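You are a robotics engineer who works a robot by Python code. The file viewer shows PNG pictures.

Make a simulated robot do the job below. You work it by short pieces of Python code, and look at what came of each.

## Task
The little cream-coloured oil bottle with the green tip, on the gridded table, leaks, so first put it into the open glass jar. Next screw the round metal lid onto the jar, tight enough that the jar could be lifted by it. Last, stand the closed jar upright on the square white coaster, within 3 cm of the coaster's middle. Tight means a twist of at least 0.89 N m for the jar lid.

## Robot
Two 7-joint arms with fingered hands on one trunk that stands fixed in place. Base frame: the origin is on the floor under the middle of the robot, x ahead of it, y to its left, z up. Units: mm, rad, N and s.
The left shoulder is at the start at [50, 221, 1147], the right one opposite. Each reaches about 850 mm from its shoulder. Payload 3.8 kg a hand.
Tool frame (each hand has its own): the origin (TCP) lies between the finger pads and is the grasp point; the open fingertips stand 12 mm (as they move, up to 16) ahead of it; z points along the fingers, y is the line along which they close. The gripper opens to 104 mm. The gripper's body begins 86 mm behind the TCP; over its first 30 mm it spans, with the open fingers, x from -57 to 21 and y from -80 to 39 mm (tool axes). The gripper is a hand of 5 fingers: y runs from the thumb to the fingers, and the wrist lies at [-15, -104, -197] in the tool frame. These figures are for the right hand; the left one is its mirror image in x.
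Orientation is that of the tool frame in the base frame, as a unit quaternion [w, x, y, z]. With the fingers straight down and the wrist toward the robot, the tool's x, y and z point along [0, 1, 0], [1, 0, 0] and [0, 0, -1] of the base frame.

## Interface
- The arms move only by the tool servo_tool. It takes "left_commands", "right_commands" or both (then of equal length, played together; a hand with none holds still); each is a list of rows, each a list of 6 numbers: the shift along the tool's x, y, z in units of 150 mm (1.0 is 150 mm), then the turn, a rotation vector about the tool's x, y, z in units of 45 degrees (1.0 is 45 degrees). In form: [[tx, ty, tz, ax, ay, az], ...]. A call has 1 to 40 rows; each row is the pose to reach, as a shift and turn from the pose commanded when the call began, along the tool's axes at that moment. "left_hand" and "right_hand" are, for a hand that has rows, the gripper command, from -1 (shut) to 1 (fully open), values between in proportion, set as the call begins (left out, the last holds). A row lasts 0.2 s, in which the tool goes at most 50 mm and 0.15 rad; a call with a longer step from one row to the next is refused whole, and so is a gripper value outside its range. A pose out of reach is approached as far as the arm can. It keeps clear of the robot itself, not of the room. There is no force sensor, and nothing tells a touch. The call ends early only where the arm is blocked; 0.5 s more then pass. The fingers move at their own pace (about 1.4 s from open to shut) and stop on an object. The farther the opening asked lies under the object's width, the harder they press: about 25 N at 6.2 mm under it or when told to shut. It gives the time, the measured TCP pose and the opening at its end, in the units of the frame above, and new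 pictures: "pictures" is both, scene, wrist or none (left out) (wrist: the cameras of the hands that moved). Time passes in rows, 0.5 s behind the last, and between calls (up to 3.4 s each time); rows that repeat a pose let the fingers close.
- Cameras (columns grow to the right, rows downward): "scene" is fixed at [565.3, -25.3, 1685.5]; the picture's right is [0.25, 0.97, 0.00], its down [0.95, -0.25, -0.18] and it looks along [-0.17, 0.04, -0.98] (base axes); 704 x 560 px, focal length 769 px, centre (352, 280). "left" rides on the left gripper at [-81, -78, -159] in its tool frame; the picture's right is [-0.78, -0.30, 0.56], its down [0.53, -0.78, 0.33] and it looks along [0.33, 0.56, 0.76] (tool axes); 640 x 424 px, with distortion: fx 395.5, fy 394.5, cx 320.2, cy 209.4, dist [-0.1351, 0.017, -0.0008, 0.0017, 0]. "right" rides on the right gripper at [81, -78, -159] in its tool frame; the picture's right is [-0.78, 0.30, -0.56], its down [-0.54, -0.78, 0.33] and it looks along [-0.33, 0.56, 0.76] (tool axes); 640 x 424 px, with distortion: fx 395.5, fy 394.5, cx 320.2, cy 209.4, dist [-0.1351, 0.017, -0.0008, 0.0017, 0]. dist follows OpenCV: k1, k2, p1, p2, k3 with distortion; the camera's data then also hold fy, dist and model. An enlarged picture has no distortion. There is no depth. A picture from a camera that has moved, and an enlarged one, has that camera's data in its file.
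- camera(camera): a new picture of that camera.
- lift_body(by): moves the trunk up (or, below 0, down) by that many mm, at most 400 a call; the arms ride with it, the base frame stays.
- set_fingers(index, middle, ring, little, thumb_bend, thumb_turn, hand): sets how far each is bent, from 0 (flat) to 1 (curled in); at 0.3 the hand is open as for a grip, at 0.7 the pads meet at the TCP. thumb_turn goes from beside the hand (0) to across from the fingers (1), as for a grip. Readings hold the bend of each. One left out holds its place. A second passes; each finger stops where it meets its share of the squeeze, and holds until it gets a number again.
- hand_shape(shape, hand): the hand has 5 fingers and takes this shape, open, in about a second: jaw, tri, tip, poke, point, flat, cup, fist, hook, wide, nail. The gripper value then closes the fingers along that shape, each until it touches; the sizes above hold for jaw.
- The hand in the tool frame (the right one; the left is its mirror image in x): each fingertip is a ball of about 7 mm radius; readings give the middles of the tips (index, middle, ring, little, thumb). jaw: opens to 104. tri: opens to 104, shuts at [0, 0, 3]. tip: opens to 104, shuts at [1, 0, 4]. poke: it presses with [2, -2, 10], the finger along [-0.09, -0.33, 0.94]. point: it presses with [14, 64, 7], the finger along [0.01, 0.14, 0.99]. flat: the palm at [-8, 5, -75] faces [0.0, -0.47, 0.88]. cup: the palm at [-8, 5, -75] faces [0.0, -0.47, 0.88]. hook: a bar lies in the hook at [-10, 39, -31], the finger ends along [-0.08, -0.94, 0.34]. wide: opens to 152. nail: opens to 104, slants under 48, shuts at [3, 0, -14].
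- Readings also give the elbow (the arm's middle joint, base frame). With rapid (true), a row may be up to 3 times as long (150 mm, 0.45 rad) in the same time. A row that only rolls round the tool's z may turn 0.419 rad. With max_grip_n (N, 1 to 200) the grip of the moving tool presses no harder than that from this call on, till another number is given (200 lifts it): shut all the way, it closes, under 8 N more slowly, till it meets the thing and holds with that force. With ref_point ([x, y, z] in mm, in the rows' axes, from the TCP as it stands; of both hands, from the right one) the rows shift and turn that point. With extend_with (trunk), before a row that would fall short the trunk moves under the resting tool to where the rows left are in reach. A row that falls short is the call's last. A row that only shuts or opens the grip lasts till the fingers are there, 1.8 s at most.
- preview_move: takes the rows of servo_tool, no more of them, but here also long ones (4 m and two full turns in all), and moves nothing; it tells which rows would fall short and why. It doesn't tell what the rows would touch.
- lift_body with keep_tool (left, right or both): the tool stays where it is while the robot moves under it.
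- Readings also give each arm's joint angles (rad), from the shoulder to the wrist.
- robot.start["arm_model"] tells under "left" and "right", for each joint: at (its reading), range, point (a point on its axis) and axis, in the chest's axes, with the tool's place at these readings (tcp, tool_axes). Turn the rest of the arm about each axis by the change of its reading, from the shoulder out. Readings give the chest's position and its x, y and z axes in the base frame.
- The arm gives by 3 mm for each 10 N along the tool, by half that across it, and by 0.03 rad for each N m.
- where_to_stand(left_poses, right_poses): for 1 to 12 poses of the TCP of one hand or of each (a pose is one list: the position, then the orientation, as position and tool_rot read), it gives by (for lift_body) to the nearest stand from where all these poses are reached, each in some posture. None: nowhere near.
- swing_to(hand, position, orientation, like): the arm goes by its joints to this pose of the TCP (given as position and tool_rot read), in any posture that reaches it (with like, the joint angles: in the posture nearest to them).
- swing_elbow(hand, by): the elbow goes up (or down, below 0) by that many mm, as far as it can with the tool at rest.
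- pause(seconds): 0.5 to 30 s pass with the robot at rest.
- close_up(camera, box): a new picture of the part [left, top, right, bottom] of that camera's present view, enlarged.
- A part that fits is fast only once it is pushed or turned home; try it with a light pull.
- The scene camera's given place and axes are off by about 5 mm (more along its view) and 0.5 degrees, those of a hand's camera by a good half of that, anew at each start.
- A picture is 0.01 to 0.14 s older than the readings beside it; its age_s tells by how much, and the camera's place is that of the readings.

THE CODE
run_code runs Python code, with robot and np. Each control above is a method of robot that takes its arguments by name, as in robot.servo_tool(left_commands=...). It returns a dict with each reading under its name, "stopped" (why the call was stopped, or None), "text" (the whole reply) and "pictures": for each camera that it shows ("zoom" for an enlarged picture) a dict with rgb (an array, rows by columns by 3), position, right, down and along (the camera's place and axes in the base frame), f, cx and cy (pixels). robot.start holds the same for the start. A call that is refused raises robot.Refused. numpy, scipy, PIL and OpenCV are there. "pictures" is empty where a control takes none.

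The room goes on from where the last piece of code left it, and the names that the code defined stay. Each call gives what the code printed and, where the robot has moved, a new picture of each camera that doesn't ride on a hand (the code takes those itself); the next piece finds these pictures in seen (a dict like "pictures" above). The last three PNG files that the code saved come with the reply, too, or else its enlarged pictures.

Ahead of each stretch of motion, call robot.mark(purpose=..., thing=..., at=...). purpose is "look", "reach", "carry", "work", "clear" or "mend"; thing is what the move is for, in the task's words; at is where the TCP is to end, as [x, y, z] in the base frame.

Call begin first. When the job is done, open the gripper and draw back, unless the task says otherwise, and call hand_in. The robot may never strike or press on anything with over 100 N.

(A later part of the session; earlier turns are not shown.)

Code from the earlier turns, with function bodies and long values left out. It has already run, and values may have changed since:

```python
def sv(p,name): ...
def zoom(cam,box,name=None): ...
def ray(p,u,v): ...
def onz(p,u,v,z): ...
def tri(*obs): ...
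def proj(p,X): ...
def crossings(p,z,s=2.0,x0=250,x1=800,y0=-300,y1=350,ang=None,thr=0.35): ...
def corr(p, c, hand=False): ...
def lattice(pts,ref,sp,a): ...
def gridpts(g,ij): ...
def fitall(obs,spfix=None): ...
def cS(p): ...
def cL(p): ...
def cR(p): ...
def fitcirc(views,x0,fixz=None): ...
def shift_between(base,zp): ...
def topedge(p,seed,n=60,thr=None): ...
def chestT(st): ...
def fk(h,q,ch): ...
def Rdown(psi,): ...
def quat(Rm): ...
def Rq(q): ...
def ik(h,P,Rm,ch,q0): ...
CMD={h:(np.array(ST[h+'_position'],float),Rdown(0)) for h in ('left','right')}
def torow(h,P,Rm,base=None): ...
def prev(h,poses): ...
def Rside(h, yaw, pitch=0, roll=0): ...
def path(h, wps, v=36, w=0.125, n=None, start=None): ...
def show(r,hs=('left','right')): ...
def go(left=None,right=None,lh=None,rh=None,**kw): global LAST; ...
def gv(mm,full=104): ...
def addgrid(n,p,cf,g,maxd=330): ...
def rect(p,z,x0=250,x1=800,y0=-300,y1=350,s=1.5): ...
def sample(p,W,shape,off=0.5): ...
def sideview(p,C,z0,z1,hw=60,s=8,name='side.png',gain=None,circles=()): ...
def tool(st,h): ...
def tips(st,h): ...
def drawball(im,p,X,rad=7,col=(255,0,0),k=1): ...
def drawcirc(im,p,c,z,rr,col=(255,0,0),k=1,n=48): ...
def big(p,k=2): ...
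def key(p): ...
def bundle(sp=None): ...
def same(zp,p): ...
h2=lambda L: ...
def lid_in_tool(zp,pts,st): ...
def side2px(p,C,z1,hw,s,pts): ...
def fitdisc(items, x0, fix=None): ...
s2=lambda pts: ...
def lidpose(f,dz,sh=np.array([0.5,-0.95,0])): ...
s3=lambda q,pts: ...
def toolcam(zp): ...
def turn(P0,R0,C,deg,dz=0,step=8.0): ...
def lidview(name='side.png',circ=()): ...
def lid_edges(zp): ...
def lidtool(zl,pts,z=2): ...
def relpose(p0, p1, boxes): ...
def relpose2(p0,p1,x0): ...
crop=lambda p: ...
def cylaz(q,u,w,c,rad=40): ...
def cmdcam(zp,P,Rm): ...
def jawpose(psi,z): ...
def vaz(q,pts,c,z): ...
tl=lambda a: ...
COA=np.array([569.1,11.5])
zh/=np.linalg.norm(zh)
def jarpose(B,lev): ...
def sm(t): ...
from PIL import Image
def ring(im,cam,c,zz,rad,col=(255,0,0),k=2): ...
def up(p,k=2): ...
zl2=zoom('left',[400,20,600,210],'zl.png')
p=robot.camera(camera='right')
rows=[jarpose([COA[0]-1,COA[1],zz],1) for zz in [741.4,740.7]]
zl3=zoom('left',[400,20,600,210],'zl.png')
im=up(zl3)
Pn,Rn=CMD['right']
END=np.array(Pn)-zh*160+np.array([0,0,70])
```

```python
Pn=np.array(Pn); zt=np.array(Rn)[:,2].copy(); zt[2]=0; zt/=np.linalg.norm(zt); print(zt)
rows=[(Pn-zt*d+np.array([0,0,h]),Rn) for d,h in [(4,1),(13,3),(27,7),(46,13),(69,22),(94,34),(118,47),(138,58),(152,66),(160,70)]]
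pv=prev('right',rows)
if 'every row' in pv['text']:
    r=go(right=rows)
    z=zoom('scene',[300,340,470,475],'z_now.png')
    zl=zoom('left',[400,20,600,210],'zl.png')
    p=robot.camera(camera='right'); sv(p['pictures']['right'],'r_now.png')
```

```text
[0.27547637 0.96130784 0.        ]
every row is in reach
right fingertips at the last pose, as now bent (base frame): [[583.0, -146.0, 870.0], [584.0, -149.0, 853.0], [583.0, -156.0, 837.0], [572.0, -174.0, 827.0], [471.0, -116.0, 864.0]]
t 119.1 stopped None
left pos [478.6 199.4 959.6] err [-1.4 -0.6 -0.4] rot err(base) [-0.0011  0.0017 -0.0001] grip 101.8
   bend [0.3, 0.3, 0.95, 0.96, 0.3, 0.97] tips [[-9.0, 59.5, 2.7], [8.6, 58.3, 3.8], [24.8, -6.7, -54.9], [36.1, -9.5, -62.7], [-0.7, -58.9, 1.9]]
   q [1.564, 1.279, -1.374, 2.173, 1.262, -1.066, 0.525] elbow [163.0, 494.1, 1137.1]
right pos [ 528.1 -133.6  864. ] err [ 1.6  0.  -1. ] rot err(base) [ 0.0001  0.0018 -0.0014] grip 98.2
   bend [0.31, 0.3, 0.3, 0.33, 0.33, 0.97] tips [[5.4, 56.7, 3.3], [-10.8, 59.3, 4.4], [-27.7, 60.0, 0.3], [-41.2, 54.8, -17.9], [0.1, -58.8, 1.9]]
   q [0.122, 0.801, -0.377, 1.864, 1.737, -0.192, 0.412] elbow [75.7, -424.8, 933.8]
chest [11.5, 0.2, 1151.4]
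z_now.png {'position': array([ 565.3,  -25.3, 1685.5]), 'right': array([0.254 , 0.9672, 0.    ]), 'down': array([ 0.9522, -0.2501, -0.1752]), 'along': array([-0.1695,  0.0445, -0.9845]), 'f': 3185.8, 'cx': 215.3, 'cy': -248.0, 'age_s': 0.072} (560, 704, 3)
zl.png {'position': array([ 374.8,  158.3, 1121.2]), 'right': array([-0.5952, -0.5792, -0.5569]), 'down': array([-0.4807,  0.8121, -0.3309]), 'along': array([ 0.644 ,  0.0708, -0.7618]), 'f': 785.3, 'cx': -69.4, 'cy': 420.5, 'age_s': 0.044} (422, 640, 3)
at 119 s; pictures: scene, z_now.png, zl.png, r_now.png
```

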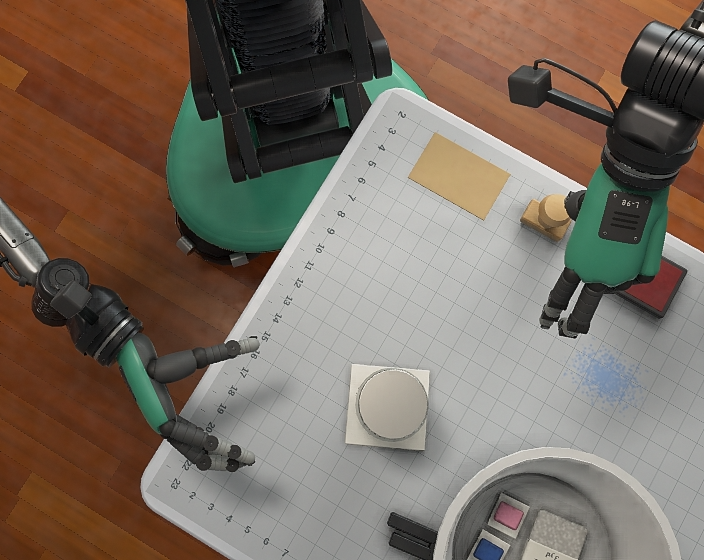

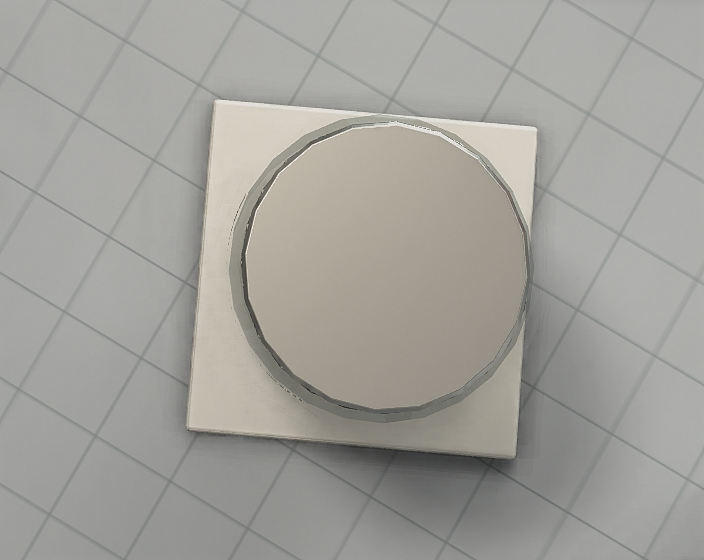

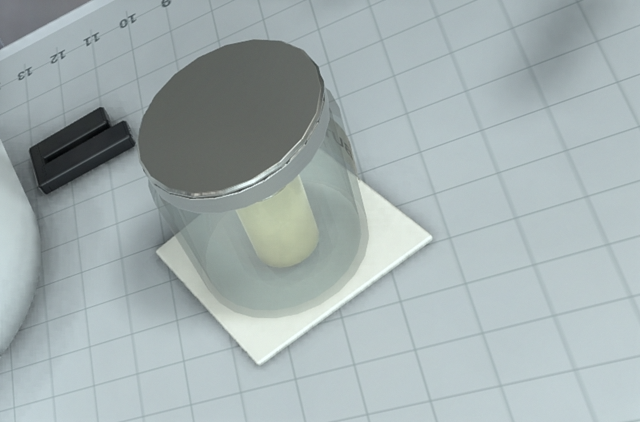

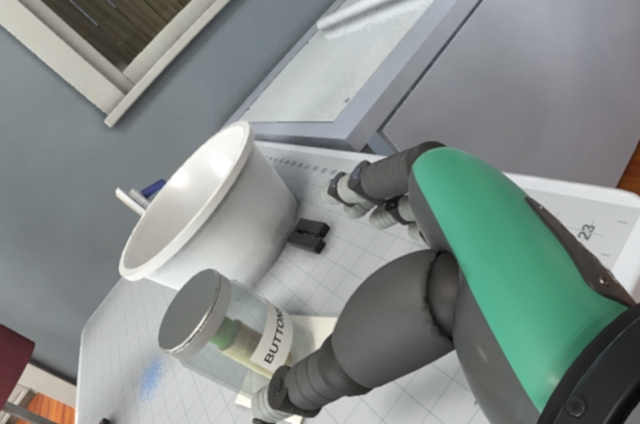

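```python
c=cS(z)
cor=np.array([onz(c,u,v,744) for u,v in [(215,100),(538,126),(515,459),(187,431)]]); cm=cor.mean(0)
lid=np.array([onz(c,u,v,852) for u,v in [(246,262),(527,270),(392,125),(383,409)]]); lm=lid.mean(0)
print('coaster',cm,'lid',lm,'offset',np.linalg.norm((lm-cm)[:2]))
c2=cL(zl)
print('left view: coaster',np.mean([onz(c2,u,v,744) for u,v in [(156,252),(433,236)]],0))
s0=robot.start['pictures']['scene']['rgb']; s1=robot.camera(camera='scene')['pictures']['scene']['rgb']
Image.fromarray(np.hstack([s0,s1])).save('cmp.png')
zr=zoom('right',[130,240,330,424],'zr.png')
```

```text
coaster [569.57985437  11.6617654  744.        ] lid [568.13393025  13.48049905 852.        ] offset 2.323464795985616
left view: coaster [569.76721332  12.8497742  744.        ]
zr.png {'position': array([ 414.4, -245.7,  976. ]), 'right': array([ 0.0888, -0.761 , -0.6426]), 'down': array([-0.6871,  0.4203, -0.5927]), 'along': array([ 0.7212,  0.4942, -0.4855]), 'f': 821.1, 'cx': 524.7, 'cy': -63.9, 'age_s': 0.027} (422, 640, 3)
at 119 s; pictures: cmp.png, zr.png
```

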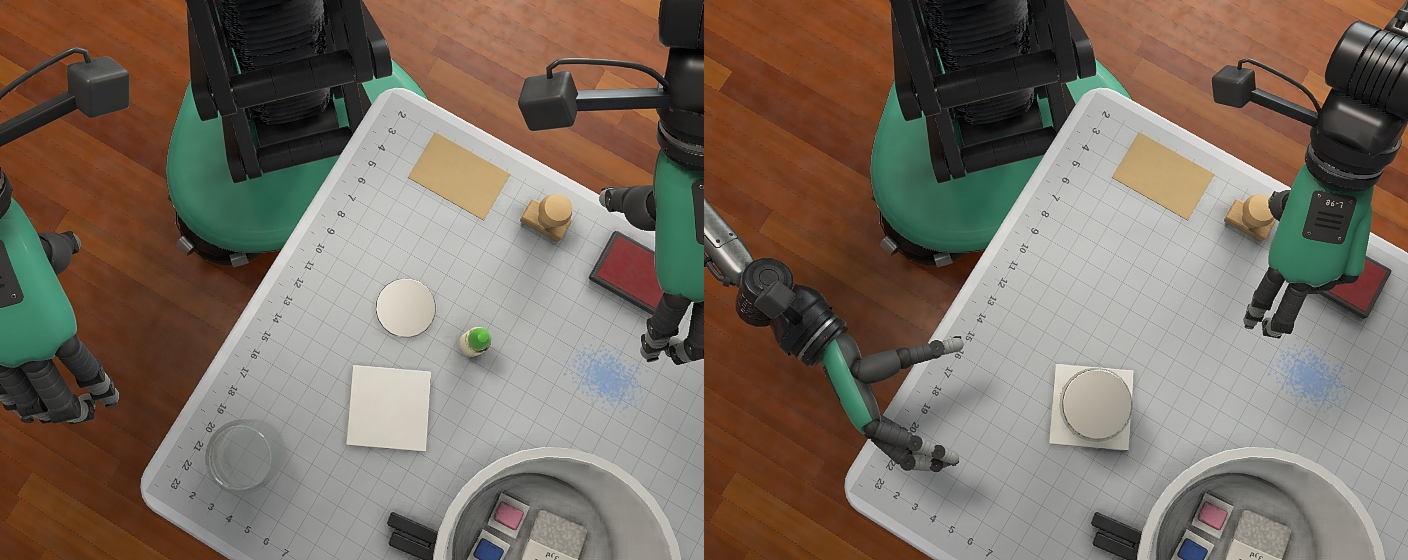

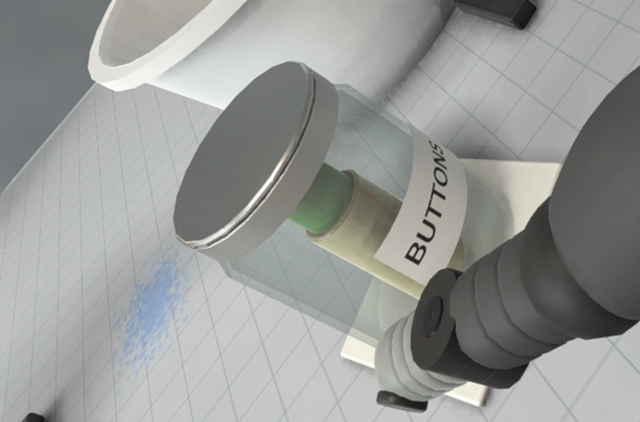

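Request:
hand_in()

```text
Handed in.
```

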